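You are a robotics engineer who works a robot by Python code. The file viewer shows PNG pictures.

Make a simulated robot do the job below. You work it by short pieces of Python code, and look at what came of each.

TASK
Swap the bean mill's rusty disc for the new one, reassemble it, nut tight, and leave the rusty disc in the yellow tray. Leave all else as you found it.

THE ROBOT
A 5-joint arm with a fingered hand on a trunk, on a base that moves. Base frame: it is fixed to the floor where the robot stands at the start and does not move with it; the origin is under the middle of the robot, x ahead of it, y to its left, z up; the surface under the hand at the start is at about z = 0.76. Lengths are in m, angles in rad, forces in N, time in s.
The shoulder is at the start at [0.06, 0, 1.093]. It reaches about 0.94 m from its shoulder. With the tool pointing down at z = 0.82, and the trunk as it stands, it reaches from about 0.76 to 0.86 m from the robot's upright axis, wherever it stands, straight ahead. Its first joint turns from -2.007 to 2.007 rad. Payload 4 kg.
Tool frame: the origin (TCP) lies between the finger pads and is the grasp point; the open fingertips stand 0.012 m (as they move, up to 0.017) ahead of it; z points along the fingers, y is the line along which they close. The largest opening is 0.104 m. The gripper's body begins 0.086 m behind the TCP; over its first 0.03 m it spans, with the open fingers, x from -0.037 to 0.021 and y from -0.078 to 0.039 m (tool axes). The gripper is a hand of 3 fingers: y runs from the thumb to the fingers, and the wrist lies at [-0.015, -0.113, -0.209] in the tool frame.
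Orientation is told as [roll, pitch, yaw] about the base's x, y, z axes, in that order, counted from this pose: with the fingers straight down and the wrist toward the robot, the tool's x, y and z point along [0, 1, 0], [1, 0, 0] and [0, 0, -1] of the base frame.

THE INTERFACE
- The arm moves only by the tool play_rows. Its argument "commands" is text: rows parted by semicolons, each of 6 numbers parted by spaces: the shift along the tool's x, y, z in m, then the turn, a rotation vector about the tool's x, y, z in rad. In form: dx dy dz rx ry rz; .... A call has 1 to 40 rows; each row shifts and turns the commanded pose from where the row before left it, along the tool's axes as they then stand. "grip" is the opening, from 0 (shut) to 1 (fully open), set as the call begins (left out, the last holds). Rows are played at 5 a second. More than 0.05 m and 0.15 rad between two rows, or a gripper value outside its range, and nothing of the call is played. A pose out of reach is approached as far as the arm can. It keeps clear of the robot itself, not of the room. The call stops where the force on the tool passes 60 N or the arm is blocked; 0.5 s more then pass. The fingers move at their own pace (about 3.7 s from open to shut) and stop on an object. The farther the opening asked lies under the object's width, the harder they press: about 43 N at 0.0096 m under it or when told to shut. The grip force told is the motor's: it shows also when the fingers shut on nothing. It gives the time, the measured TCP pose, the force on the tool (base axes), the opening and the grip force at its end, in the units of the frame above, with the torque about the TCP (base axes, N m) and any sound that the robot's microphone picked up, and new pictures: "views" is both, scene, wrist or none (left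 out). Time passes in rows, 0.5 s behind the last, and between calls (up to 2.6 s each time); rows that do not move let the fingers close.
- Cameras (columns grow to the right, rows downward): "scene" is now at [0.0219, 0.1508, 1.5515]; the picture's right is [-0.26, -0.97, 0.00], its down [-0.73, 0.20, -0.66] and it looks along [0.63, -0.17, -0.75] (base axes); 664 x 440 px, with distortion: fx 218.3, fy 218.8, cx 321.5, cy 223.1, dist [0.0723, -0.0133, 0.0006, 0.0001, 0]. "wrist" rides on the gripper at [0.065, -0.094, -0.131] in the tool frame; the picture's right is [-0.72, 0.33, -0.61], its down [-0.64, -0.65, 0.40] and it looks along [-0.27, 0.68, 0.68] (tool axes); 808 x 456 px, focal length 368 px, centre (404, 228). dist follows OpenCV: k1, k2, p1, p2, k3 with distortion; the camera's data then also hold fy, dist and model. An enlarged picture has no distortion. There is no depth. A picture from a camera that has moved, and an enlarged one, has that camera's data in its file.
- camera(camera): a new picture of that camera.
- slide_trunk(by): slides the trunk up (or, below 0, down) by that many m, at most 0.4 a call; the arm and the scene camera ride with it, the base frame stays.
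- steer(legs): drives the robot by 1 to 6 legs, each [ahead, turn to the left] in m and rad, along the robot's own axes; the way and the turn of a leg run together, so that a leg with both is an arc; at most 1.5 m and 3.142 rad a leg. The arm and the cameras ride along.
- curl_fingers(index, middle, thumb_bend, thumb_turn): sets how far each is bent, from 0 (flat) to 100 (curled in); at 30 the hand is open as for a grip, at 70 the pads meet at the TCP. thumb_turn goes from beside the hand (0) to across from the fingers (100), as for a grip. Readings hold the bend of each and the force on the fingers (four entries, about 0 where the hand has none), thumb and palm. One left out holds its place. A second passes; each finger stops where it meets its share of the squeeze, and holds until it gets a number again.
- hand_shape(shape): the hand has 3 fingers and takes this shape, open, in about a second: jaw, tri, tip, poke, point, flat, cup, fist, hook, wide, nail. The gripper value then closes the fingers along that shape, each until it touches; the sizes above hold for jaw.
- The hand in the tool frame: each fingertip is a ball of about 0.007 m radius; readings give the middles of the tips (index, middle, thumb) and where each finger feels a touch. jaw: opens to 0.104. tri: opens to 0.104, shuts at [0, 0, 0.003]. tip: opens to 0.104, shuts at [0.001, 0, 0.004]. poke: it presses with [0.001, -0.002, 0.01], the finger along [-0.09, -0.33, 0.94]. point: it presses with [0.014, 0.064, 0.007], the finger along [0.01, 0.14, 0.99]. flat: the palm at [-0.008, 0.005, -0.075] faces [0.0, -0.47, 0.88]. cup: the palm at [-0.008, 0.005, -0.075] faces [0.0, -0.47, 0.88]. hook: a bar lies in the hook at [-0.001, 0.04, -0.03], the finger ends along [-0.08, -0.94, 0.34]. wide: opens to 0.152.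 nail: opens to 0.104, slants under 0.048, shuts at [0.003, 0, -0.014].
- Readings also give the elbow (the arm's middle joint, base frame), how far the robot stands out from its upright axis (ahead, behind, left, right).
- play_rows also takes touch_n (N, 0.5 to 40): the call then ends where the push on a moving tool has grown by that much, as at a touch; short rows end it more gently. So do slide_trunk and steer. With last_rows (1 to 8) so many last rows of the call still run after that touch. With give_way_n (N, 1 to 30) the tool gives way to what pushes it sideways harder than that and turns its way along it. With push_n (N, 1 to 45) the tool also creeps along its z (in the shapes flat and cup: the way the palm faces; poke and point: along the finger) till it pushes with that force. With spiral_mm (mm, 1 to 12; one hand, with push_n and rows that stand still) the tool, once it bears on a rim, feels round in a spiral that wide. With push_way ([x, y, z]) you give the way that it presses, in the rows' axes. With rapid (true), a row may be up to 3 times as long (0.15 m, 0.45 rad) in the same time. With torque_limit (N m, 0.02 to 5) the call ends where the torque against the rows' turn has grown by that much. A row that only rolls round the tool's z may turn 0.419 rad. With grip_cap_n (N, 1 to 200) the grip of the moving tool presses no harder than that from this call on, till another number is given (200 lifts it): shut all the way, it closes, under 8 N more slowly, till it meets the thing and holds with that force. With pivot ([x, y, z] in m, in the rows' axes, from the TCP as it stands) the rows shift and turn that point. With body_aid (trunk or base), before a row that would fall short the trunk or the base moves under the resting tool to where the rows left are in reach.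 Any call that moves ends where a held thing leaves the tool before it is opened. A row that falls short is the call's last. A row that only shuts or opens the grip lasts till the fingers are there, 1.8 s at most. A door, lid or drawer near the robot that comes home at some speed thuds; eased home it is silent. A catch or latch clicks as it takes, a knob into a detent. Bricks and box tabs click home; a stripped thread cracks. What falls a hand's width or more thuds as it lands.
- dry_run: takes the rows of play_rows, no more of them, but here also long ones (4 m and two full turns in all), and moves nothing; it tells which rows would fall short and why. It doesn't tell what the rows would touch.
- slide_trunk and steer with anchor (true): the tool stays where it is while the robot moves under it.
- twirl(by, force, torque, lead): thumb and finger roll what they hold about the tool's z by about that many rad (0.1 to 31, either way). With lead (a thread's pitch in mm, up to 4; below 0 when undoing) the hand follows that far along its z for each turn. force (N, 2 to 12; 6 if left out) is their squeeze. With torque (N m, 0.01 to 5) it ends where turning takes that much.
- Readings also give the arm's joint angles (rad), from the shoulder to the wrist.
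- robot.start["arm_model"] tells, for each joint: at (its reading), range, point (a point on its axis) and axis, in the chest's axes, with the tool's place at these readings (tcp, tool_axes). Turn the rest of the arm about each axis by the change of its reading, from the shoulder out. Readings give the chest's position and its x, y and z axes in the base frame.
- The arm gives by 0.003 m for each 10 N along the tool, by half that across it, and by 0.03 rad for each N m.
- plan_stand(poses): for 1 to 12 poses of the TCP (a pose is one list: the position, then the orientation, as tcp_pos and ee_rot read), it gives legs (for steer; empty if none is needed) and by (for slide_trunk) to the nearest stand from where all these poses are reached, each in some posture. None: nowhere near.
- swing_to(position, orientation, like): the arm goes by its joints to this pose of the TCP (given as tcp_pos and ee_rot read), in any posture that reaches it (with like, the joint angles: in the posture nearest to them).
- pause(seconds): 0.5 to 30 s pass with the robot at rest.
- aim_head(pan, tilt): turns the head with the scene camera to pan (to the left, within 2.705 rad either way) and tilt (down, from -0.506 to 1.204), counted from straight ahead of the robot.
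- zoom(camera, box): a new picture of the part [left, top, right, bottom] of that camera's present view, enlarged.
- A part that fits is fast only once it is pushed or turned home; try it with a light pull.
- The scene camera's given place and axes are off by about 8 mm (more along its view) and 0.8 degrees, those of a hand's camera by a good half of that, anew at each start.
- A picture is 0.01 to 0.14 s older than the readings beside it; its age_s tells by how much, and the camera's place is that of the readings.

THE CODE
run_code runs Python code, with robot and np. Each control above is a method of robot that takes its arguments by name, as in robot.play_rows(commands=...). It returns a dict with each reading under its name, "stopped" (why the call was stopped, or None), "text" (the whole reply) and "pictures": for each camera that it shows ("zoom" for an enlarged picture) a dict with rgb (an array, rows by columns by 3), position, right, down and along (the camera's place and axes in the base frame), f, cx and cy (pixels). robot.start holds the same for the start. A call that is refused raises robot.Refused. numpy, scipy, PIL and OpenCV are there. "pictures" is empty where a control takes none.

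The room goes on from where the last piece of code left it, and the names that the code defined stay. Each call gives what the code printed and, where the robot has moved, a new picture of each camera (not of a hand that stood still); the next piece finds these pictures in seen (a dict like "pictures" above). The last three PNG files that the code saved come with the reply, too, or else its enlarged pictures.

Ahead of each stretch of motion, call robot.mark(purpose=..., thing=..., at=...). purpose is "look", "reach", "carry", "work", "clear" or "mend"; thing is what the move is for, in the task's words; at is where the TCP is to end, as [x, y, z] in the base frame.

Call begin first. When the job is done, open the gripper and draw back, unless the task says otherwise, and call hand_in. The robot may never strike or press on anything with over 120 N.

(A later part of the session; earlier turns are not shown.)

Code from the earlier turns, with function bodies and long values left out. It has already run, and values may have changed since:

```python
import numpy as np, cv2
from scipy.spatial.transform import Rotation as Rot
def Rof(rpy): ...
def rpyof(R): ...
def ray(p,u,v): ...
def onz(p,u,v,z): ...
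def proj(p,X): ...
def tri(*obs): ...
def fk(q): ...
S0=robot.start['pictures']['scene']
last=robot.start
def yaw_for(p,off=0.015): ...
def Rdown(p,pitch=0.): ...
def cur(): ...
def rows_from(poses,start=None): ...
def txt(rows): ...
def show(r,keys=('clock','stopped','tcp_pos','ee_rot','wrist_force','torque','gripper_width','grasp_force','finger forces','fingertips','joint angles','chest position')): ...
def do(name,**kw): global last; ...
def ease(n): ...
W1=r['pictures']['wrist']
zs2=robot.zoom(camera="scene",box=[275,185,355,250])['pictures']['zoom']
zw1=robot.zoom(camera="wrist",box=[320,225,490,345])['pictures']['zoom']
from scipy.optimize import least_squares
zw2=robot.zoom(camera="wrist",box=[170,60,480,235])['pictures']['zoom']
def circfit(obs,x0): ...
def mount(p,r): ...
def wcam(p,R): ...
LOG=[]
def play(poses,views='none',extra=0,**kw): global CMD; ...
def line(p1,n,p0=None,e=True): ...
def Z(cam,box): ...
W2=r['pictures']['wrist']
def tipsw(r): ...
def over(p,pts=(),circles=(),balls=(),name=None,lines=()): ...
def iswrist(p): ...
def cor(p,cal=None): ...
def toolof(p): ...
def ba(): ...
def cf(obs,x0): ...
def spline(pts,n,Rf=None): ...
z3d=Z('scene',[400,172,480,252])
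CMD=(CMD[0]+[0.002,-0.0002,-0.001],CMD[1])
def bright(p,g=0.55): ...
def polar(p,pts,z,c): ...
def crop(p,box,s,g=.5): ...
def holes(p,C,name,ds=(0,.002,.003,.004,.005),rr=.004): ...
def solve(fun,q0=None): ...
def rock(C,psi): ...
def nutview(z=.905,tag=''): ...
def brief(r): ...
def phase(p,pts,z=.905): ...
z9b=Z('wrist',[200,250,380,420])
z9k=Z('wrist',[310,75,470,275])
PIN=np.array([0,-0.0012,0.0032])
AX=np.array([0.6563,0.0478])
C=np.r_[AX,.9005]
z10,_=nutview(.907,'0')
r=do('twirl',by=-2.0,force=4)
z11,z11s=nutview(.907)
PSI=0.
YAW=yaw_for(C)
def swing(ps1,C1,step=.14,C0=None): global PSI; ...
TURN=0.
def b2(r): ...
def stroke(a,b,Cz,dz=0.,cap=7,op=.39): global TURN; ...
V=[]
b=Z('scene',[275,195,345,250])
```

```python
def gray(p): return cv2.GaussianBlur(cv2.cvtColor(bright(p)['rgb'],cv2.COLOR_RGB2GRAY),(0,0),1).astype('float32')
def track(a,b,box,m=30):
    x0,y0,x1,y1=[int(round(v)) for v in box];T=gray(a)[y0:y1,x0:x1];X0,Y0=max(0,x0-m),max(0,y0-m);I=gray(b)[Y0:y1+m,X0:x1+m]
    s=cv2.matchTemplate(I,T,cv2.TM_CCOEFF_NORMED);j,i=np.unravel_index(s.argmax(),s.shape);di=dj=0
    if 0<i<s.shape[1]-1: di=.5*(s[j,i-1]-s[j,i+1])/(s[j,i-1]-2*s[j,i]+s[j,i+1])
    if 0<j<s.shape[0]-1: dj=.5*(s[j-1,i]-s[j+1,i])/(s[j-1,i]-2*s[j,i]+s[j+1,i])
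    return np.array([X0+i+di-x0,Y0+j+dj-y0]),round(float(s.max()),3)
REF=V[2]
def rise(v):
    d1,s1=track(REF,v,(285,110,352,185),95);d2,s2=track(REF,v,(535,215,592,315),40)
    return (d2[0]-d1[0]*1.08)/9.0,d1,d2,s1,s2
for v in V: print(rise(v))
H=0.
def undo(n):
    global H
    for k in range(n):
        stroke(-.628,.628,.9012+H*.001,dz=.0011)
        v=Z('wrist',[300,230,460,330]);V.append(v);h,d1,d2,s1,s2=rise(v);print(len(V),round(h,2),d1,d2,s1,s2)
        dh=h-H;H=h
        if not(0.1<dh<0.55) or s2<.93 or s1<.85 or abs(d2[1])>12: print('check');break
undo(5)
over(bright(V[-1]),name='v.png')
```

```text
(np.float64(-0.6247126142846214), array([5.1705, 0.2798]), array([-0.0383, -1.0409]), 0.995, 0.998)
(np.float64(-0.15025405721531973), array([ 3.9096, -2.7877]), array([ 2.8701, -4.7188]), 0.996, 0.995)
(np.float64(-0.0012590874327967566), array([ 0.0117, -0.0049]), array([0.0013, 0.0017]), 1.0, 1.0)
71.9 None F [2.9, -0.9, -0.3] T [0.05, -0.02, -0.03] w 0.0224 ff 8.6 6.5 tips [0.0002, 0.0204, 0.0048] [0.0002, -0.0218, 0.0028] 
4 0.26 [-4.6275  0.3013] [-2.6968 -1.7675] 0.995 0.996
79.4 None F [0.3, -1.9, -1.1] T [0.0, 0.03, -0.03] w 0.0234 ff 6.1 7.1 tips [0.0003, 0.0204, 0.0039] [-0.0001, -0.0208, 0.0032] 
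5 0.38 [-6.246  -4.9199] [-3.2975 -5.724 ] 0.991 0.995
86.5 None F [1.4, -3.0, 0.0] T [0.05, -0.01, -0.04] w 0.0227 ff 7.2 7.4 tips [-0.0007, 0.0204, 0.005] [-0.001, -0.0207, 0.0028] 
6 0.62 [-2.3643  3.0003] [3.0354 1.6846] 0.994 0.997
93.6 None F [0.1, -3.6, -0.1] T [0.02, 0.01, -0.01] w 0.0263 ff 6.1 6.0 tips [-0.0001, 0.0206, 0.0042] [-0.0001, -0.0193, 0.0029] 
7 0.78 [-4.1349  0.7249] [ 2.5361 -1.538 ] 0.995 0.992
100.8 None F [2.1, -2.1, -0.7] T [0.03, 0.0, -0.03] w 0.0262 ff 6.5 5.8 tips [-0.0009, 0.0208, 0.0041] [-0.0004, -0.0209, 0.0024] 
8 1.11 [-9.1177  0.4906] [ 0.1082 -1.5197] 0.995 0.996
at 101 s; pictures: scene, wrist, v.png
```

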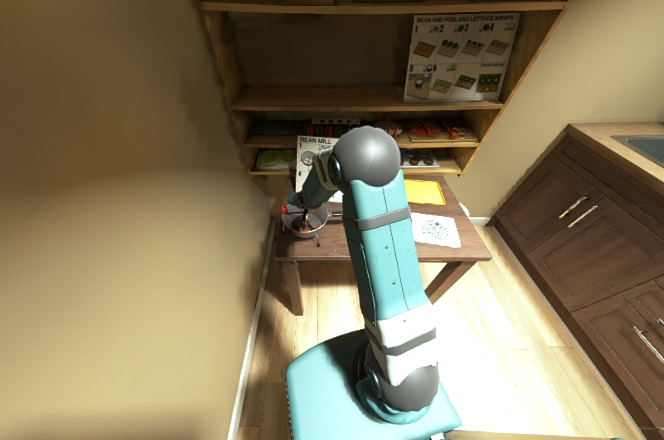

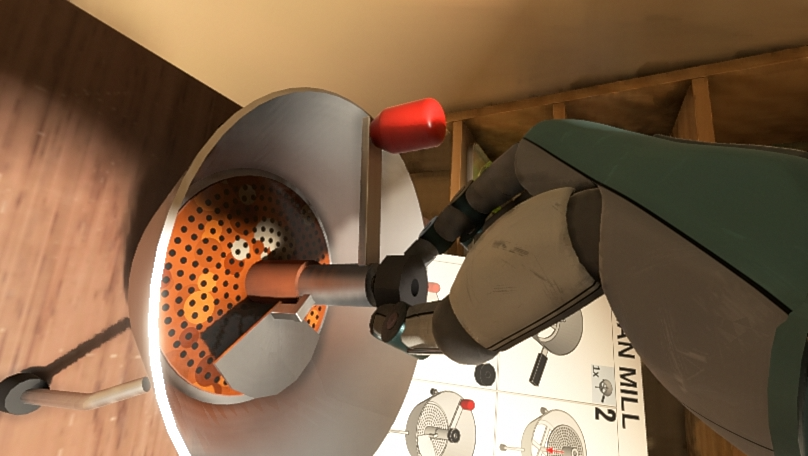

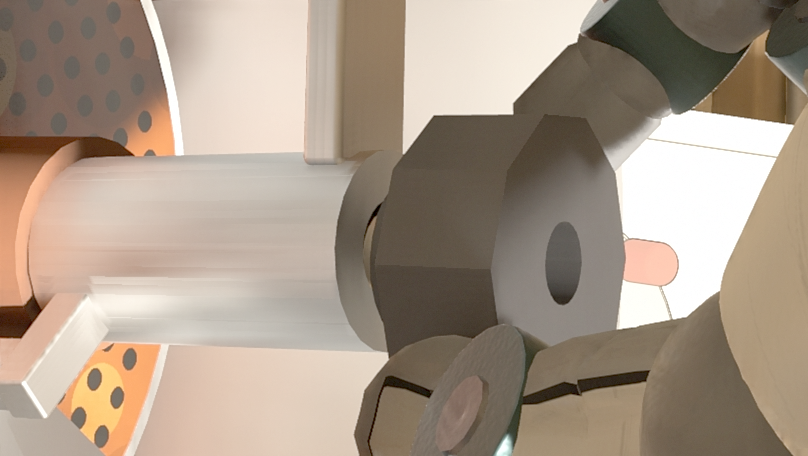

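```python
AX=np.array([0.6565,0.0472])
def stroke(a,b,Cz,dz=0.,cap=8,op=.39):
    global TURN
    r=play([CMD]+swing(a,np.r_[AX,Cz],step=.30),grip=op,rapid=True)
    assert r['stopped'] is None,r['text']
    r=play([CMD]*3+swing(b,np.r_[AX,Cz+dz],step=.21),grip=0,grip_cap_n=cap,rapid=True);b2(r)
    assert r['stopped'] is None,r['text']
    TURN+=b-a
    return r
def undo(n):
    global H
    for k in range(n):
        stroke(-.635,.635,.9012+H*.0011,dz=.0013)
        v=Z('wrist',[300,230,460,330]);V.append(v);h,d1,d2,s1,s2=rise(v);print(len(V),round(h,2),d1,d2,s1,s2)
        dh=h-H;H=h
        if not(0.05<dh<0.5) or s2<.95 or s1<.85 or abs(d2[1])>14: print('check');break
undo(8)
over(bright(V[-1]),name='v.png')
```

```text
107.0 None F [3.0, -0.6, -0.6] T [0.02, -0.04, -0.03] w 0.0249 ff 8.8 6.2 tips [-0.0005, 0.0197, 0.0036] [-0.0001, -0.0207, 0.0032] 
9 1.26 [-13.452   -1.3275] [-3.1522 -0.981 ] 0.993 0.998
113.6 None F [2.6, -3.7, -0.3] T [-0.01, 0.0, -0.07] w 0.0285 ff 6.2 6.6 tips [-0.0001, 0.0208, 0.0039] [0.0005, -0.0204, 0.0019] 
10 1.35 [-16.1262  -6.743 ] [-5.3002 -5.084 ] 0.992 0.996
121.0 None F [1.8, -3.4, -0.6] T [0.02, -0.04, 0.0] w 0.028 ff 6.4 6.4 tips [-0.0003, 0.0195, 0.0041] [-0.0011, -0.0203, 0.0029] 
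11 1.67 [-11.0374  -1.498 ] [ 3.1455 -0.2834] 0.994 0.995
128.1 None F [2.1, -2.3, -1.0] T [0.03, -0.03, -0.04] w 0.0273 ff 6.5 6.2 tips [-0.0001, 0.0214, 0.0033] [0.0, -0.019, 0.0024] 
12 1.87 [-13.1627  -4.6014] [ 2.5931 -4.2911] 0.989 0.993
134.5 None F [3.3, 0.4, 0.2] T [0.02, -0.01, 0.03] w 0.0243 ff 8.9 6.0 tips [0.0004, 0.0207, 0.0044] [-0.0016, -0.0205, 0.0025] 
13 2.69 [-23.8605   1.0247] [-1.5994 -7.7627] 0.995 0.918
check
at 135 s; pictures: scene, wrist, v.png
```

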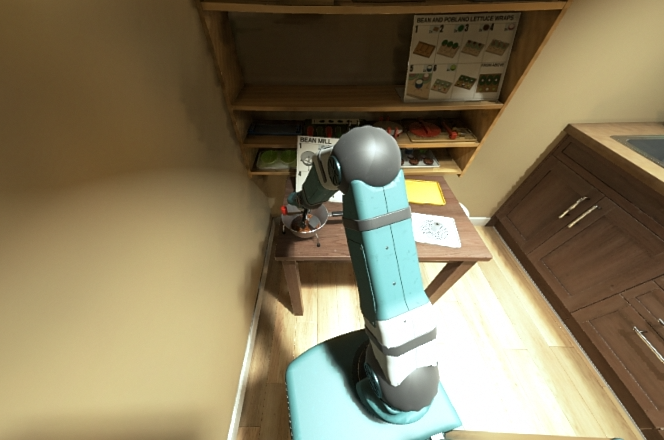

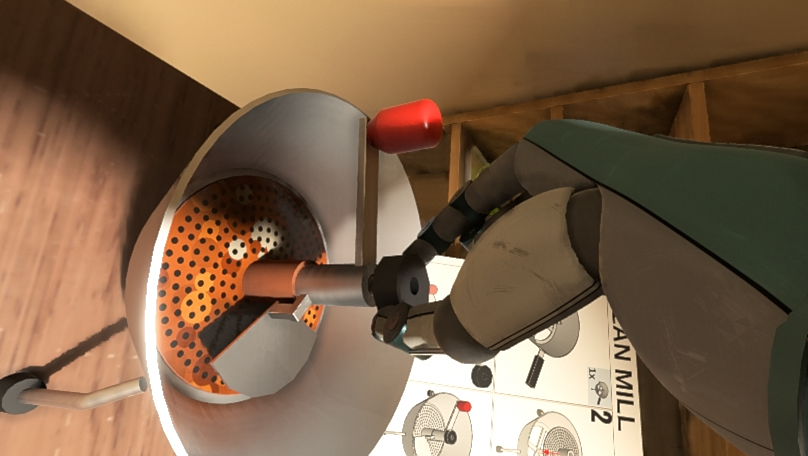

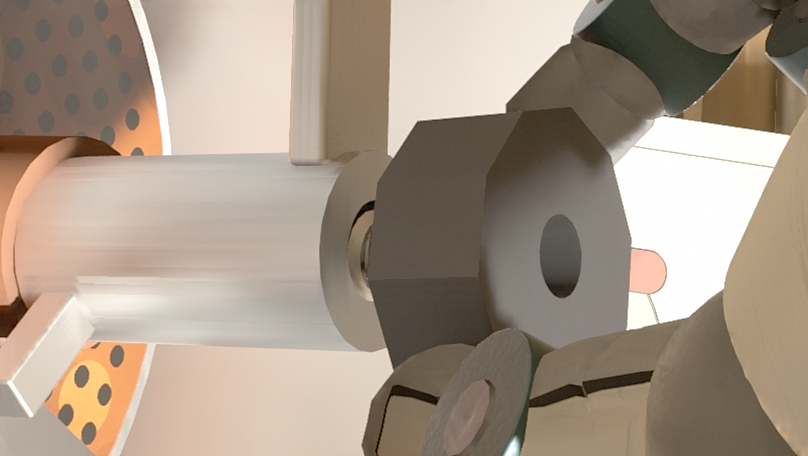

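```python
NUTP=np.array([0.555,-0.135])
robot.mark(purpose="carry",thing="nut",at=[*NUTP,0.771])
C0=CMD[0]+CMD[1]@PIN
P=[rock(C0+[0.0005,0,dz],ps)[:2] for dz,ps in [(.001,.60),(.003,.585),(.006,.585),(.010,.585),(.015,.585),(.020,.585)]];PSI=.585
r=play(P,touch_n=5);brief(r)
z12=Z('wrist',[290,230,450,330]);over(bright(z12),name='v.png')
z12s=Z('scene',[275,195,385,265]);over(cor(z12s),pts=[[0.5625,0.014,0.765],[0.6745,0.147,0.765],[*NUTP,.76]],name='b.png')
```

```text
{'clock': 136.1, 'tcp_pos': [0.6527, 0.0493, 0.9298], 'wrist_force': [0.4, 0.6, 0.5], 'torque': [-0.02, 0.02, -0.05], 'gripper_width': 0.0242, 'grasp_force': 7.7, 'finger forces': [7.2, 0.0, 0.0, 0.0, 7.2, 0.0], 'fingertips': [[-0.0003, 0.0187, 0.0033], [-0.008, -0.003, -0.0592], [-0.0001, -0.0206, 0.003]], 'touch': [[0.0007, 0.0146, 0.0041], None, [0.0001, -0.0165, 0.0025]]}
at 136 s; pictures: scene, wrist, v.png, b.png
```

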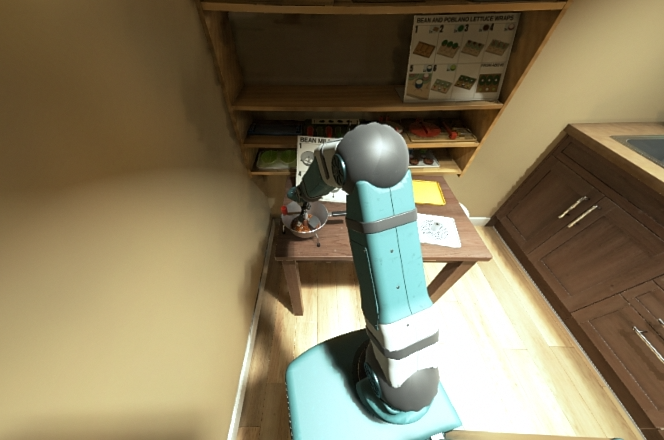

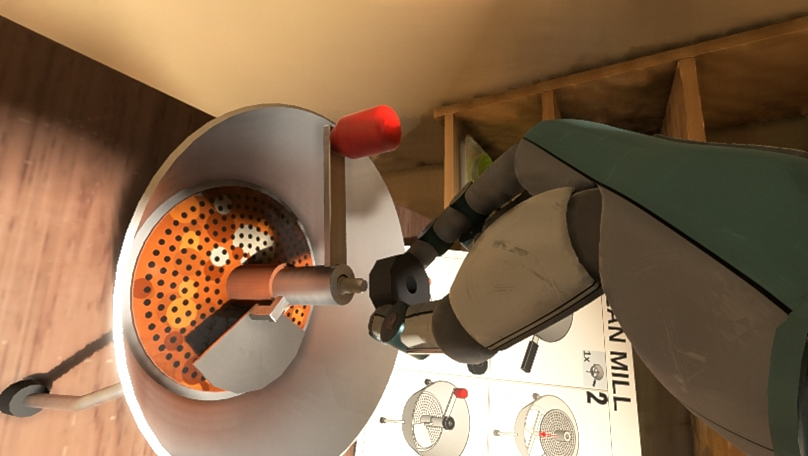

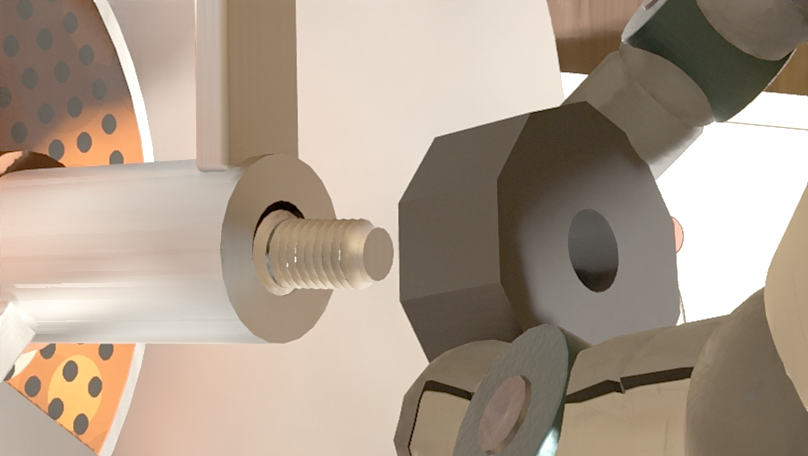

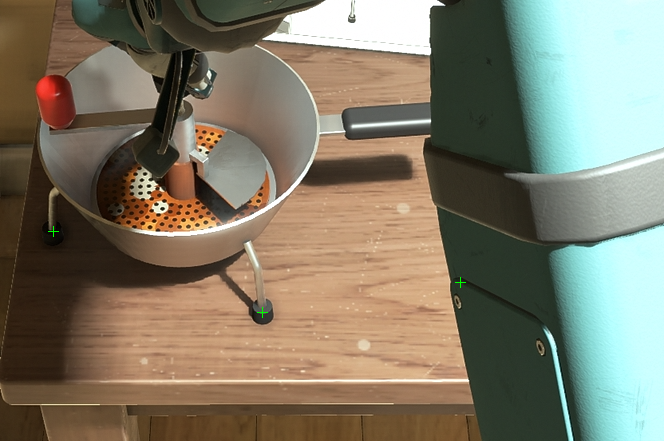

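```python
R12=last
def nutfit(p,top,bot,hole,x0):
    p=cor(p)
    def model(x):
        R=Rot.from_rotvec([x[3],x[4],0]).as_matrix();a=x[5]+np.arange(10)*np.pi/5
        T=np.c_[.016*np.cos(a),.016*np.sin(a),np.zeros(10)]
        return x[:3]+T@R.T,x[:3]+(T-[0,0,.0137])@R.T,R[:,2]
    def res(x):
        T,B,n=model(x);o=[proj(p,x[:3])-hole]
        for S,pts in ((T,top),(B,bot)):
            U=proj(p,S)
            for q in pts: d=U-q;o.append(d[np.argmin((d**2).sum(1))])
        return np.concatenate(o)
    s=min((least_squares(res,np.r_[x0,0,0,ph],x_scale=[.001]*3+[.05]*3) for ph in np.arange(0,.62,.1)),key=lambda s:s.cost)
    return s.x,model(s.x)[2],np.abs(s.fun).max()
x,n,e=nutfit(z12,[(526,113),(588,101),(498,179),(500,281)],[(435,137),(399,203),(400,299)],(593,250),[*AX,.931]);print(x,n,e)
t,R=toolof(z12);NN=R.T@n;NC=R.T@(x[:3]-n*.00685-t);print('nut axis in tool',NN,'centre',NC,'vertical in tool',R[2])
print('post top',tri((cor(z12),378,255),(cor(z12s),182,97)),'hubtop',tri((cor(z12),279,248),(cor(z12s),181,112)))
def onaxis(p,u,v,c=None):
    c=AX if c is None else c
    o,d=ray(cor(p),u,v);s=((c-o[:2])@d[:2])/(d[:2]@d[:2]);return o+s*d
print(onaxis(z12,378,255),onaxis(z12,279,248),onaxis(z12,290,252))
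hd=tri((cor(W2),330,388),(cor(zs2),594,201));print('handle end',hd)
Rm=Rot.from_euler('z',.11).as_matrix();hend=Rm@(hd[0]-[.6666,.0368,0])+[*AX,0];print(hend)
print('white',[onz(cor(W1),*uv,.77) for uv in [(364,202),(328,322)]],[onz(cor(z3d),*uv,.77) for uv in [(408,255),(447,415)]])
print('yellow',[onz(cor(zw2),*uv,.772) for uv in [(533,42),(486,243),(755,198)]],[onz(cor(z3d),*uv,.772) for uv in [(326,55),(367,178)]])
print('newhub',tri((cor(zw1),481,200),(cor(z3d),321,286)))
print('table',[onz(cor(S0),*uv,.76) for uv in [(275,258),(491,257)]],[onz(cor(z3d),*uv,.76) for uv in [(347,24),(596,440)]])
```

```text
[ 0.6574  0.0503  0.9289 -0.1865 -0.1261 -0.0184] [-0.125   0.1849  0.9748] 5.1535717252986615
nut axis in tool [-0.2387  0.0123 -0.971 ] centre [0.     0.0029 0.0076] vertical in tool [-0.4492  0.002  -0.8934]
post top (array([0.6575, 0.0474, 0.9002]), [0.0019, 0.0019]) hubtop (array([0.6565, 0.0486, 0.8868]), [0.0016, 0.0016])
[0.657  0.0494 0.9013] [0.6571 0.0501 0.8871] [0.657  0.0496 0.8888]
handle end (array([ 0.613 , -0.1562,  0.8607]), [0.0004, 0.0004])
[ 0.6245 -0.1505  0.8607]
white [array([ 0.6306, -0.4739,  0.77  ]), array([ 0.4796, -0.3955,  0.77  ])] [array([ 0.5493, -0.6424,  0.77  ]), array([ 0.3964, -0.5647,  0.77  ])]
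yellow [array([ 0.8768, -0.5474,  0.772 ]), array([ 0.7067, -0.4764,  0.772 ]), array([ 0.8059, -0.7352,  0.772 ])] [array([ 0.8058, -0.7342,  0.772 ]), array([ 0.6399, -0.6646,  0.772 ])]
newhub (array([ 0.5131, -0.515 ,  0.8066]), [0.0001, 0.0001])
table [array([0.5496, 0.2036, 0.76  ]), array([ 0.3335, -0.6576,  0.76  ])] [array([ 0.8578, -0.8004,  0.76  ]), array([ 0.3515, -0.6707,  0.76  ])]
at 136 s; pictures: none, as the robot has not moved
```

```python
from scipy.interpolate import PchipInterpolator
def curve(P):
    P=np.array(P,float);s=np.r_[0,np.cumsum(np.linalg.norm(np.diff(P,axis=0),axis=1))];return PchipInterpolator(s/s[-1],P)
NUTP=np.array([0.515,-0.20])
robot.mark(purpose="carry",thing="nut",at=[*NUTP,0.771])
C0=CMD[0]+CMD[1]@PIN
f=curve([C0,[0.60,-0.05,0.932],[0.53,-0.175,0.895],[*NUTP,0.82],[*NUTP,0.780]])
P=[rock(f(s),.585+(.33-.585)*min(1,s*1.3))[:2] for s in ease(14)];PSI=.33
print(robot.dry_run(commands=txt(rows_from(P,CMD)))['text'])
r=play(P);brief(r)
z13=Z('wrist',[290,220,470,350]);over(bright(z13),name='v0.png')
r=play([rock(np.r_[NUTP,z],PSI)[:2] for z in [.776,.773,.771,.769,.767,.765,.763]],touch_n=2.5);brief(r)
z13=Z('wrist',[290,220,470,350]);over(bright(z13),name='v.png')
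u,v=proj(cor(S0),[*NUTP,.77]);z13s=Z('scene',[u-26,v-22,u+26,v+14]);over(z13s,name='b.png')
```

```text
every row is in reach
fingertips at the last pose, as now bent (base frame): [[0.532, -0.202, 0.779], [0.511, -0.192, 0.843], [0.492, -0.196, 0.78]]
{'clock': 139.4, 'tcp_pos': [0.5131, -0.1985, 0.783], 'wrist_force': [-0.7, 0.1, -0.9], 'torque': [0.01, -0.03, 0.0], 'gripper_width': 0.0252, 'grasp_force': 7.8, 'finger forces': [7.0, 0.1, 0.1, 0.1, 7.1, 0.0], 'fingertips': [[-0.0003, 0.0187, 0.0033], [-0.008, -0.003, -0.0592], [0.0002, -0.0203, 0.0024]], 'touch': [[-0.0005, 0.0136, 0.0039], None, [-0.0002, -0.0156, 0.0028]]}
{'clock': 140.8, 'stopped': "stopped in row 5: the force on the tool changed by as much as was asked; the commanded pose now lies on the row's line, as far along as the tool got", 'tcp_pos': [0.5136, -0.1994, 0.775], 'wrist_force': [0.4, 0.0, 0.9], 'torque': [-0.01, 0.0, 0.0], 'gripper_width': 0.0251, 'grasp_force': 7.8, 'finger forces': [7.6, 0.1, 0.0, 0.0, 7.6, 0.1], 'fingertips': [[-0.0003, 0.0187, 0.0033], [-0.008, -0.003, -0.0592], [0.0, -0.0223, 0.0029]], 'touch': [[0.0003, 0.0138, 0.0041], None, [-0.0001, -0.0158, 0.0033]]}
at 141 s; pictures: scene, wrist, v0.png, v.png, b.png
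```

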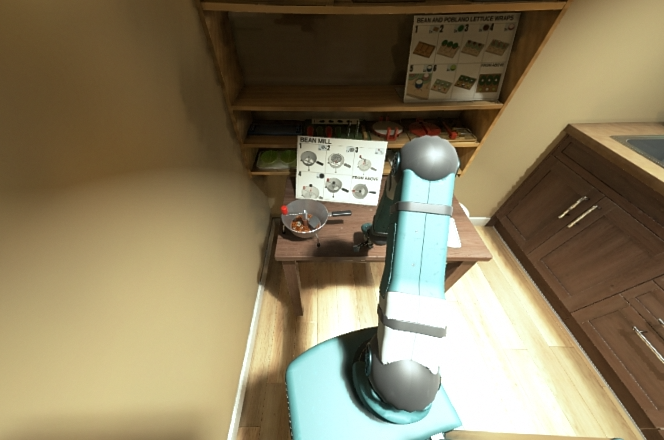

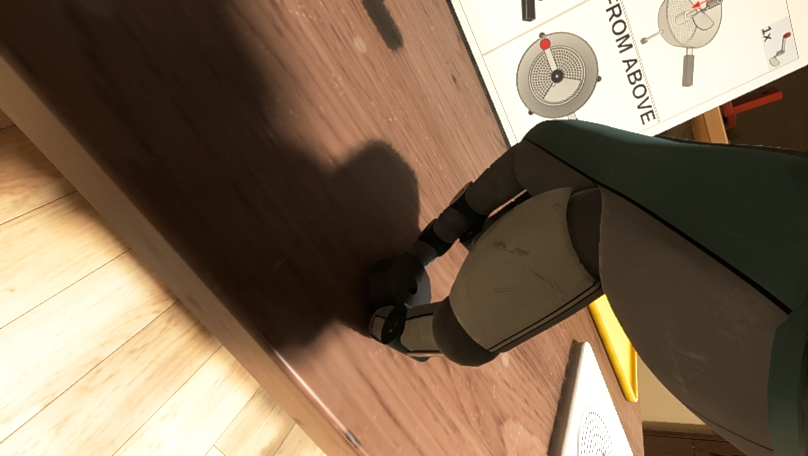

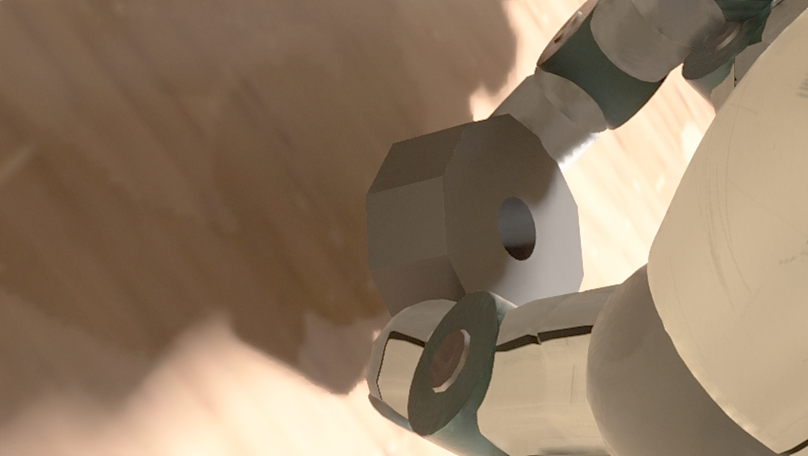

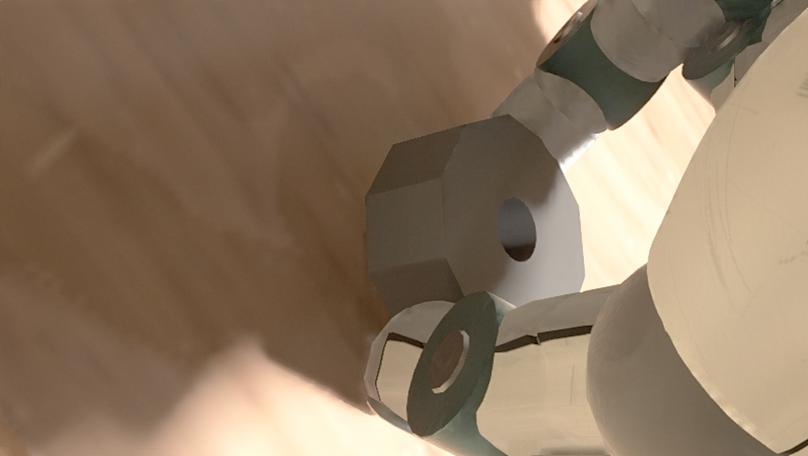

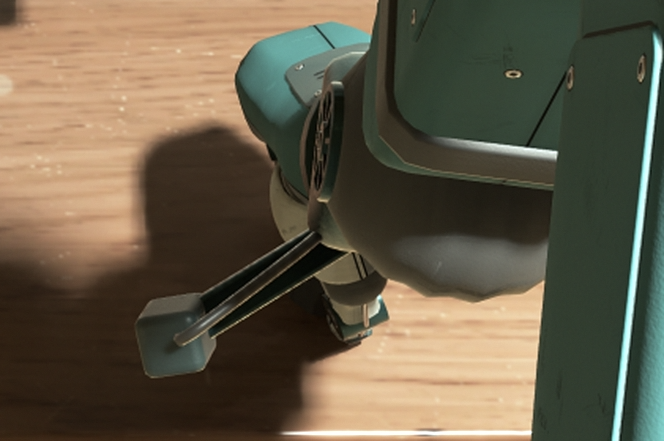

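```python
def snap(poses,start,r):
    m=np.array(r['tcp_pos']);best=None;pp=[start]+list(poses)
    for (a,A),(b,B) in zip(pp,pp[1:]):
        for t in np.linspace(0,1,21):
            p=a+(b-a)*t;R=A@Rot.from_rotvec(t*Rot.from_matrix(A.T@B).as_rotvec()).as_matrix()
            e=np.linalg.norm(p-m)**2+(0.3*Rot.from_matrix(R.T@Rof(r['ee_rot'])).magnitude())**2
            if best is None or e<best[0]:best=(e,p,R)
    return best[1],best[2]
ERR=[]
def play(poses,views='none',extra=0,**kw):
    global CMD
    rows=rows_from(poses,CMD)+[np.zeros(6)]*extra
    r=do('play_rows',commands=txt(rows),views=views,**kw)
    if len(poses):
        if r['stopped'] is None: CMD=poses[-1]
        else: CMD=snap(poses,CMD,r);ERR.clear()
    ERR.append(np.r_[np.array(r['tcp_pos'])-CMD[0],Rot.from_matrix(Rof(r['ee_rot'])@CMD[1].T).as_rotvec()])
    LOG.append(r)
    return r
CMD=snap([rock(np.r_[NUTP,z],PSI)[:2] for z in [.776,.763]],P[-1],last);print(CMD[0],toolof(z13)[0])
z14s=Z('scene',[278,198,332,240]);over(bright(z14s,.8),name='a.png')
z14t=Z('scene',[294,204,330,230]);over(bright(z14t,.8),name='b.png')
```

```text
[ 0.5163 -0.1994  0.7752] [ 0.5129 -0.1985  0.7767]
at 141 s; pictures: a.png, b.png
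```

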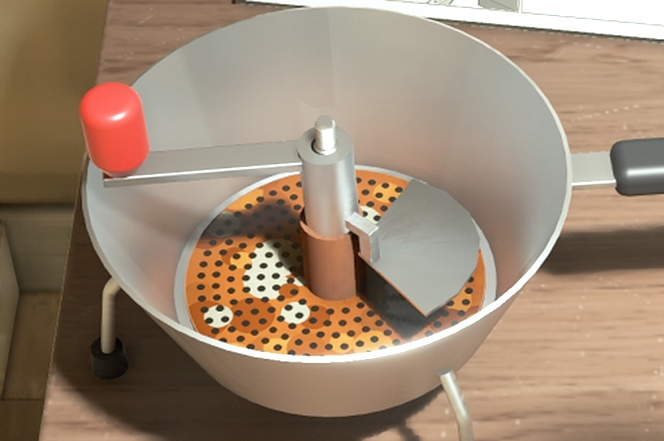

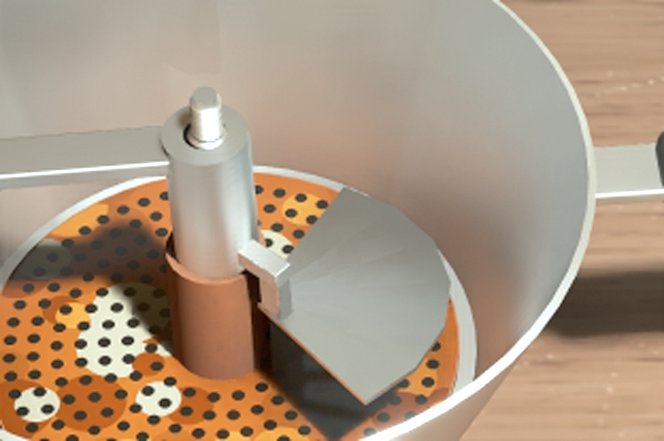

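```python
D=np.array([np.r_[np.array(r['tcp_pos'])-fk(r['joint angles'])[0]-r['chest position'],Rot.from_matrix(Rof(r['ee_rot'])@fk(r['joint angles'])[1].T).as_rotvec()] for r in LOG])
print(len(D),D.mean(0),D.std(0));print(D[-3:])
FB=D.mean(0)
def est(r):
    p,R=fk(r['joint angles']);p=p+r['chest position']+FB[:3];R=Rot.from_rotvec(FB[3:]).as_matrix()@R
    return .6*p+.4*np.array(r['tcp_pos']),Rot.from_matrix([R,Rof(r['ee_rot'])]).mean([.6,.4]).as_matrix()
for r in LOG[3:]:
    p,R=est(r);print(p+R@PIN,rpyof(R))
T=lambda *o:tri(*[(cor(p),u,v) for p,u,v in o])
print('post',T((z12,378,255),(z14t,204,96)))
print('hubtop',T((z12,279,248),(z14t,205,133)))
print('bl_hi_out',T((z9b,253,350),(z14t,365,402)))
print('bl_lo_out',T((z9b,536,226),(z14t,344,187)))
print('brk_top',T((z9b,452,194),(z14t,275,275)))
print('brk_bot',T((z9b,392,194),(z14t,277,319)))
print('armend near top',T((z9k,327,89),(z14s,104,180)),'bot',T((z9k,312,94),(z14s,105,186)))
print('armroot near top',T((z12,226,168),(z14t,168,162)))
print('knobtop',T((z9k,490,80),(z14s,111,100)))
```

```text
38 [ 0.0002  0.0001  0.0013  0.0001 -0.0002  0.0002] [0.0006 0.0008 0.0008 0.001  0.0016 0.0013]
[[-0.0005  0.0002  0.0026 -0.0002  0.0003  0.0025]
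 [-0.0002  0.0001  0.0014 -0.0009 -0.0009 -0.0017]
 [ 0.0012 -0.0011  0.0008 -0.0007 -0.002  -0.0017]]
[0.6549 0.0482 0.9004] [ 0.3429  0.0024 -0.3953]
[0.6555 0.048  0.9004] [ 0.3431  0.0009 -0.3944]
[0.6555 0.0458 0.8996] [ 0.1102  0.0002 -0.1038]
[0.6562 0.0448 0.8997] [-0.11   -0.0031  0.2052]
[0.6557 0.0463 0.8992] [-0.4117 -0.0038  0.5802]
[0.6548 0.0469 0.9019] [-0.001  -0.0026  0.0538]
[0.6563 0.0466 0.9025] [ 0.2334 -0.0022 -0.2642]
[0.6544 0.0472 0.9021] [-0.5163 -0.0009  0.6846]
[0.6543 0.0476 0.9016] [ 0.5294  0.0002 -0.5734]
[0.655  0.047  0.9011] [-0.5137 -0.0044  0.6793]
[0.6556 0.0472 0.902 ] [ 0.5291  0.0033 -0.5753]
[0.656  0.0473 0.902 ] [-0.5184 -0.003   0.6854]
[0.6548 0.0476 0.9018] [ 0.532   0.0007 -0.5759]
[0.6552 0.0477 0.9027] [-0.5132 -0.0018  0.6813]
[0.6552 0.048  0.9023] [ 0.5334 -0.0031 -0.5747]
[0.6555 0.0473 0.9028] [-0.5156  0.0016  0.6854]
[0.655  0.0487 0.9027] [ 0.5305 -0.002  -0.5722]
[0.6549 0.0476 0.9031] [-0.514  -0.0023  0.6821]
[0.6543 0.0476 0.9026] [ 0.5302 -0.0011 -0.5738]
[0.6545 0.0469 0.9029] [-0.5148 -0.0035  0.6821]
[0.6544 0.0477 0.9029] [ 0.5323 -0.0033 -0.5747]
[0.6557 0.0473 0.9033] [-0.5137 -0.0032  0.6801]
[0.6548 0.0478 0.9039] [ 0.5416 -0.0007 -0.5824]
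[0.6554 0.0473 0.9033] [-0.5201  0.0021  0.6895]
[0.6549 0.048  0.9038] [ 0.5397  0.0016 -0.5816]
[0.6553 0.0466 0.9047] [-0.5246  0.0031  0.6932]
[0.6536 0.0481 0.9038] [ 0.5394  0.0033 -0.5832]
[0.6551 0.048  0.9035] [-0.5226  0.0003  0.6925]
[0.6532 0.0484 0.9035] [ 0.5454 -0.0016 -0.5836]
[0.654  0.0473 0.9038] [-0.5215 -0.0002  0.6895]
[0.654  0.0479 0.9036] [ 0.542   0.0005 -0.5834]
[0.6545 0.0479 0.9054] [-0.5188 -0.0022  0.6868]
[0.653  0.0474 0.9262] [-0.466  -0.0003  0.6396]
[ 0.512  -0.1991  0.7798] [-0.2355  0.0015 -0.1149]
[ 0.5117 -0.1993  0.7722] [-0.2356  0.0001 -0.1149]
post (array([0.657 , 0.0493, 0.9013]), [0.0001, 0.0001])
hubtop (array([0.6617, 0.049 , 0.8833]), [0.0001, 0.0001])
bl_hi_out (array([0.6026, 0.0223, 0.8383]), [0.0005, 0.0005])
bl_lo_out (array([0.6949, 0.006 , 0.8173]), [0.0003, 0.0003])
brk_top (array([0.6307, 0.0387, 0.8601]), [0.0, 0.0])
brk_bot (array([0.6289, 0.039 , 0.8461]), [0.0005, 0.0005])
armend near top (array([0.6684, 0.1364, 0.8802]), [0.0009, 0.0009]) bot (array([0.6695, 0.1365, 0.8753]), [0.0006, 0.0006])
armroot near top (array([0.6559, 0.0598, 0.8814]), [0.0, 0.0])
knobtop (array([0.6718, 0.1283, 0.9191]), [0.0007, 0.0007])
at 141 s; pictures: none, as the robot has not moved
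```

```python
def sync(w=1.):
    global CMD
    p,R=est(last);d=p-CMD[0];print('sync',d,Rot.from_matrix(R@CMD[1].T).as_rotvec());CMD=(CMD[0]+w*d,CMD[1])
sync()
robot.mark(purpose="clear",thing="nut",at=[*NUTP,0.83])
C0=CMD[0]+CMD[1]@PIN
r=play([CMD]*2+[rock(C0+[0,0,dz],PSI)[:2] for dz in (.006,.018)],grip=.45);brief(r)
z15=Z('wrist',[290,240,470,370]);over(bright(z15,.45),name='v.png')
AX=np.array([0.6565,0.0480])
robot.mark(purpose="reach",thing="crank",at=[*AX,0.878])
f=curve([C0+[0,0,.018],[0.515,-0.195,0.84],[0.54,-0.16,0.91],[0.60,-0.05,0.942],[*AX,.935]])
P=[rock(f(s),.33+(-.15-.33)*s)[:2] for s in ease(13)];PSI=-.15
r=play(P);brief(r);sync(.6)
r=do('hand_shape',shape='jaw');brief(r)
z16=Z('wrist',[240,240,440,400]);over(cor(bright(z16)),circles=[([*AX,.9013],.003),([*AX,.887],.011),([*AX,.845],.013)],name='a.png')
```

```text
sync [-0.0033  0.0007  0.0001] [-0.0007  0.0002 -0.0004]
{'clock': 142.9, 'tcp_pos': [0.5128, -0.1985, 0.7937], 'wrist_force': [-0.2, 0.4, 0.2], 'torque': [0.01, -0.02, 0.0], 'gripper_width': 0.0483, 'grasp_force': 0.1, 'finger forces': [0.0, 0.0, 0.0, 0.1, 0.1, 0.0], 'fingertips': [[0.0005, 0.0306, 0.0027], [-0.0089, -0.0034, -0.0485], [-0.0003, -0.0317, 0.0037]]}
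{'clock': 146.0, 'tcp_pos': [0.6578, 0.0472, 0.9386], 'wrist_force': [0.3, -0.6, 0.1], 'torque': [0.03, 0.02, -0.02], 'gripper_width': 0.0483, 'grasp_force': 0.0, 'finger forces': [0.0, 0.0, 0.0, 0.0, 0.0, 0.1], 'fingertips': [[0.0005, 0.0306, 0.0027], [-0.0089, -0.0034, -0.0485], [-0.0003, -0.0317, 0.0037]]}
sync [ 0.0002 -0.0001  0.0008] [-0.0004 -0.0003 -0.0011]
{'clock': 146.9, 'tcp_pos': [0.6576, 0.0474, 0.9386], 'wrist_force': [0.0, -0.9, 0.7], 'torque': [0.01, -0.01, 0.03], 'gripper_width': 0.0939, 'grasp_force': 0.1, 'finger forces': [0.0, 0.1, 0.0, 0.0, 0.1, 0.1], 'fingertips': [[0.0059, 0.0584, 0.0031], [-0.0115, 0.0547, 0.005], [0.0011, -0.0586, 0.0022]]}
at 147 s; pictures: scene, wrist, v.png, a.png
```

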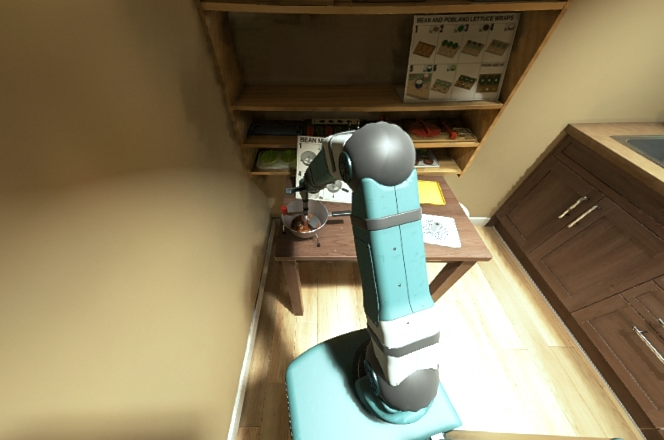

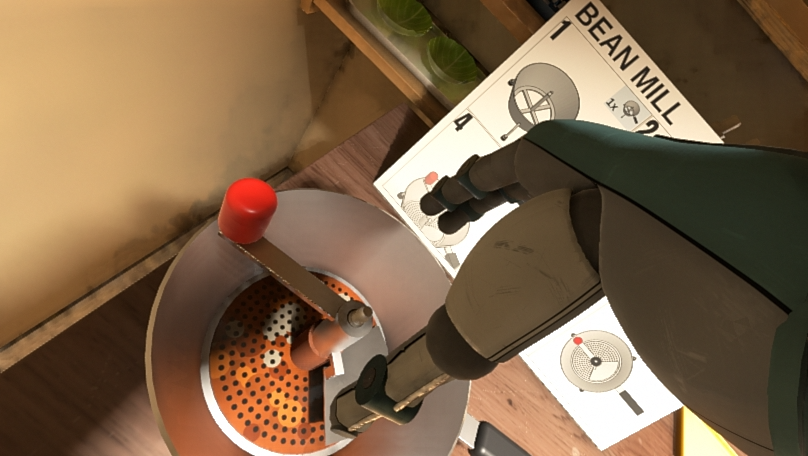

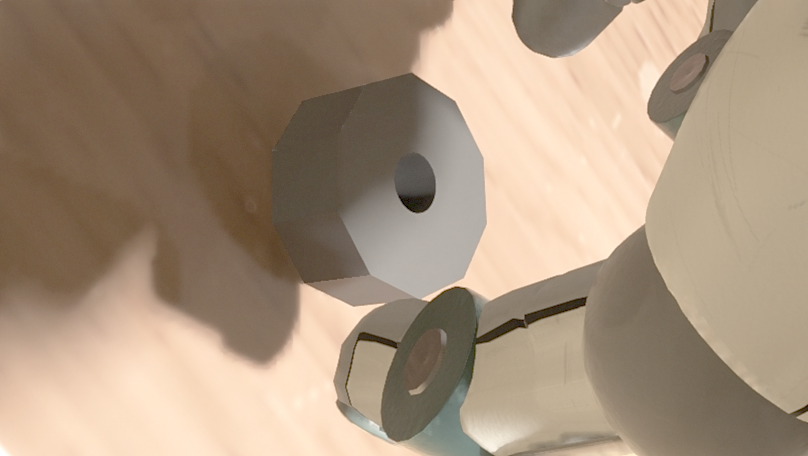

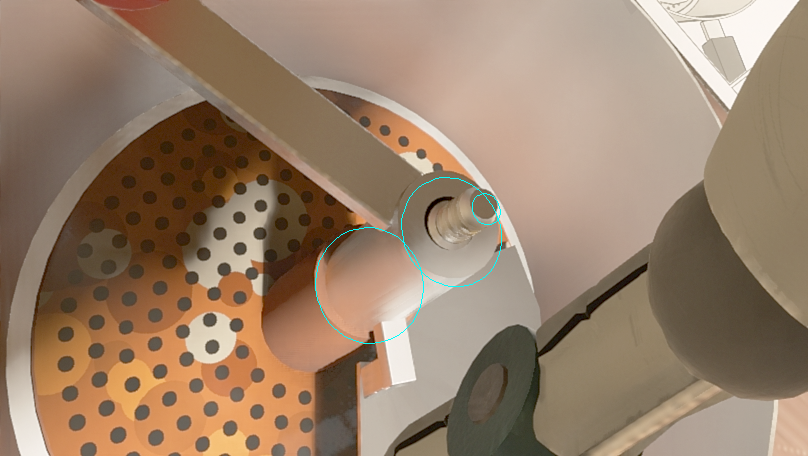

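```python
x,n,e=nutfit(z15,[(412,73),(455,100),(484,159),(487,226),(464,277),(369,275),(340,214),(339,141),(362,86)],[(302,101),(272,150),(273,221),(304,281),(355,306)],(415,183),[*NUTP,.776]);print(x,n,e);NUTX=x
AX=np.array([0.6565,0.0484])
PIN=np.array([-0.002,0.0,0.0035])
C0=CMD[0]+CMD[1]@PIN;C=np.r_[AX,.873]
r=play([rock(C0+(C-C0)*s,PSI)[:2] for s in ease(8)],grip=.38);brief(r)
r=play([],extra=5,grip=0,grip_cap_n=16);brief(r)
z17=Z('wrist',[270,200,490,370]);over(cor(bright(z17)),circles=[([*AX,.9013],.003),([*AX,.887],.011),([*AX,.845],.013)],balls=[(t,.007) for t in tipsw(last)],name='a.png')
R17=last;W17=robot.camera(camera='wrist')['pictures']['wrist']
```

```text
[ 0.513  -0.2004  0.7769 -0.0115 -0.0181 -0.1156] [-0.0181  0.0115  0.9998] 4.734359344356733
{'clock': 151.4, 'tcp_pos': [0.6573, 0.0501, 0.876], 'wrist_force': [0.3, 0.2, -0.4], 'torque': [-0.03, 0.0, 0.01], 'gripper_width': 0.0383, 'grasp_force': 0.1, 'finger forces': [0.1, 0.0, 0.0, 0.1, 0.0, 0.0], 'fingertips': [[0.0064, 0.0274, 0.0039], [-0.0107, 0.027, 0.0036], [-0.0001, -0.028, 0.0034]]}
{'clock': 153.9, 'tcp_pos': [0.6574, 0.0504, 0.8758], 'wrist_force': [0.8, 1.8, -0.5], 'mean force': [0.65, 0.53, 0.11], 'torque': [0.0, 0.0, 0.0], 'gripper_width': 0.0122, 'grasp_force': 15.0, 'finger forces': [10.1, 4.2, 0.1, 0.1, 13.0, 0.0], 'fingertips': [[0.0053, 0.0113, 0.0036], [-0.0124, 0.0112, 0.0045], [0.0003, -0.016, 0.0031]], 'touch': [[0.0027, 0.0085, 0.0041], [-0.0085, 0.008, 0.0044], [0.0002, -0.0109, 0.0031]]}
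at 154 s; pictures: scene, wrist, a.png
```

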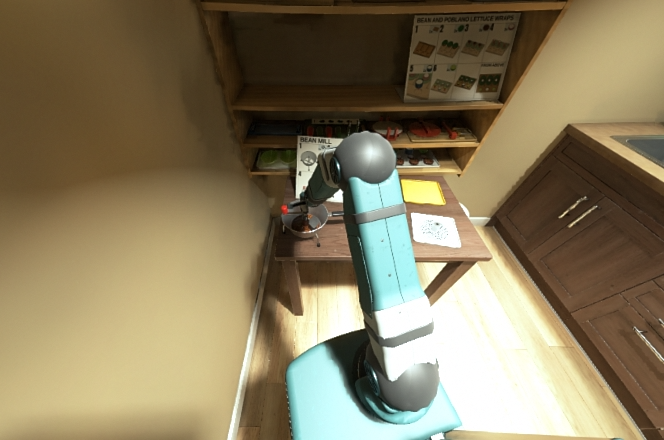

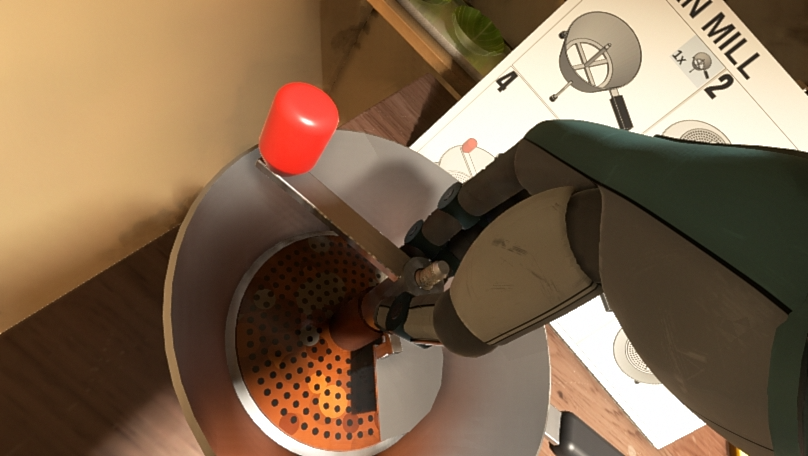

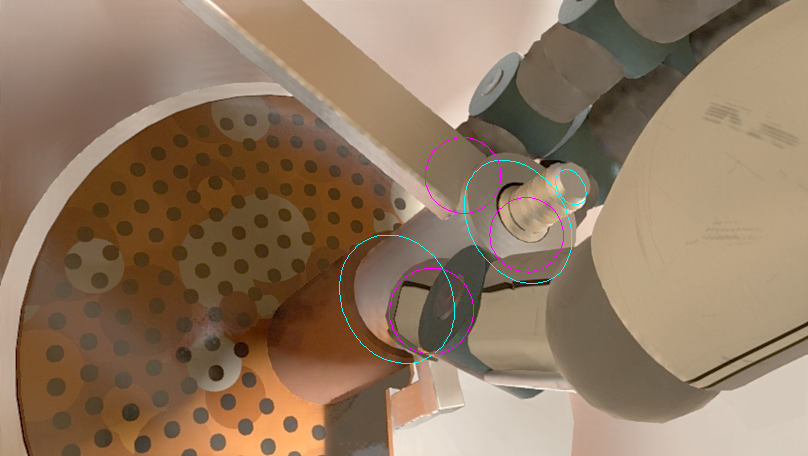

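```python
z17w=Z('wrist',[200,60,560,456]);G17=CMD
CRP=np.array([0.63,-0.335])
robot.mark(purpose="carry",thing="crank",at=[*CRP,0.80])
r=play([(G17[0]+[0,0,dz],G17[1]) for dz in np.arange(1,14)*.005],touch_n=7,extra=2);brief(r)
R18=last;z18w=Z('wrist',[200,60,560,456]);z18s=Z('scene',[272,180,342,235])
over(bright(z17w),name='a.png');over(bright(z18w),name='b.png');over(bright(z18s,.8),name='c.png')
```

```text
{'clock': 157.1, 'tcp_pos': [0.6577, 0.049, 0.9417], 'wrist_force': [-0.1, -0.4, -1.4], 'mean force': [-0.14, -0.12, -1.35], 'torque': [0.0, 0.0, -0.01], 'gripper_width': 0.0119, 'grasp_force': 16.0, 'finger forces': [11.0, 6.1, 0.1, 0.1, 15.0, 0.1], 'fingertips': [[0.0064, 0.0122, 0.0051], [-0.0125, 0.0111, 0.0032], [0.0003, -0.016, 0.0031]], 'touch': [[0.0038, 0.0084, 0.004], [-0.0097, 0.0083, 0.0049], [-0.0003, -0.0112, 0.0029]]}
at 157 s; pictures: scene, wrist, a.png, b.png, c.png
```

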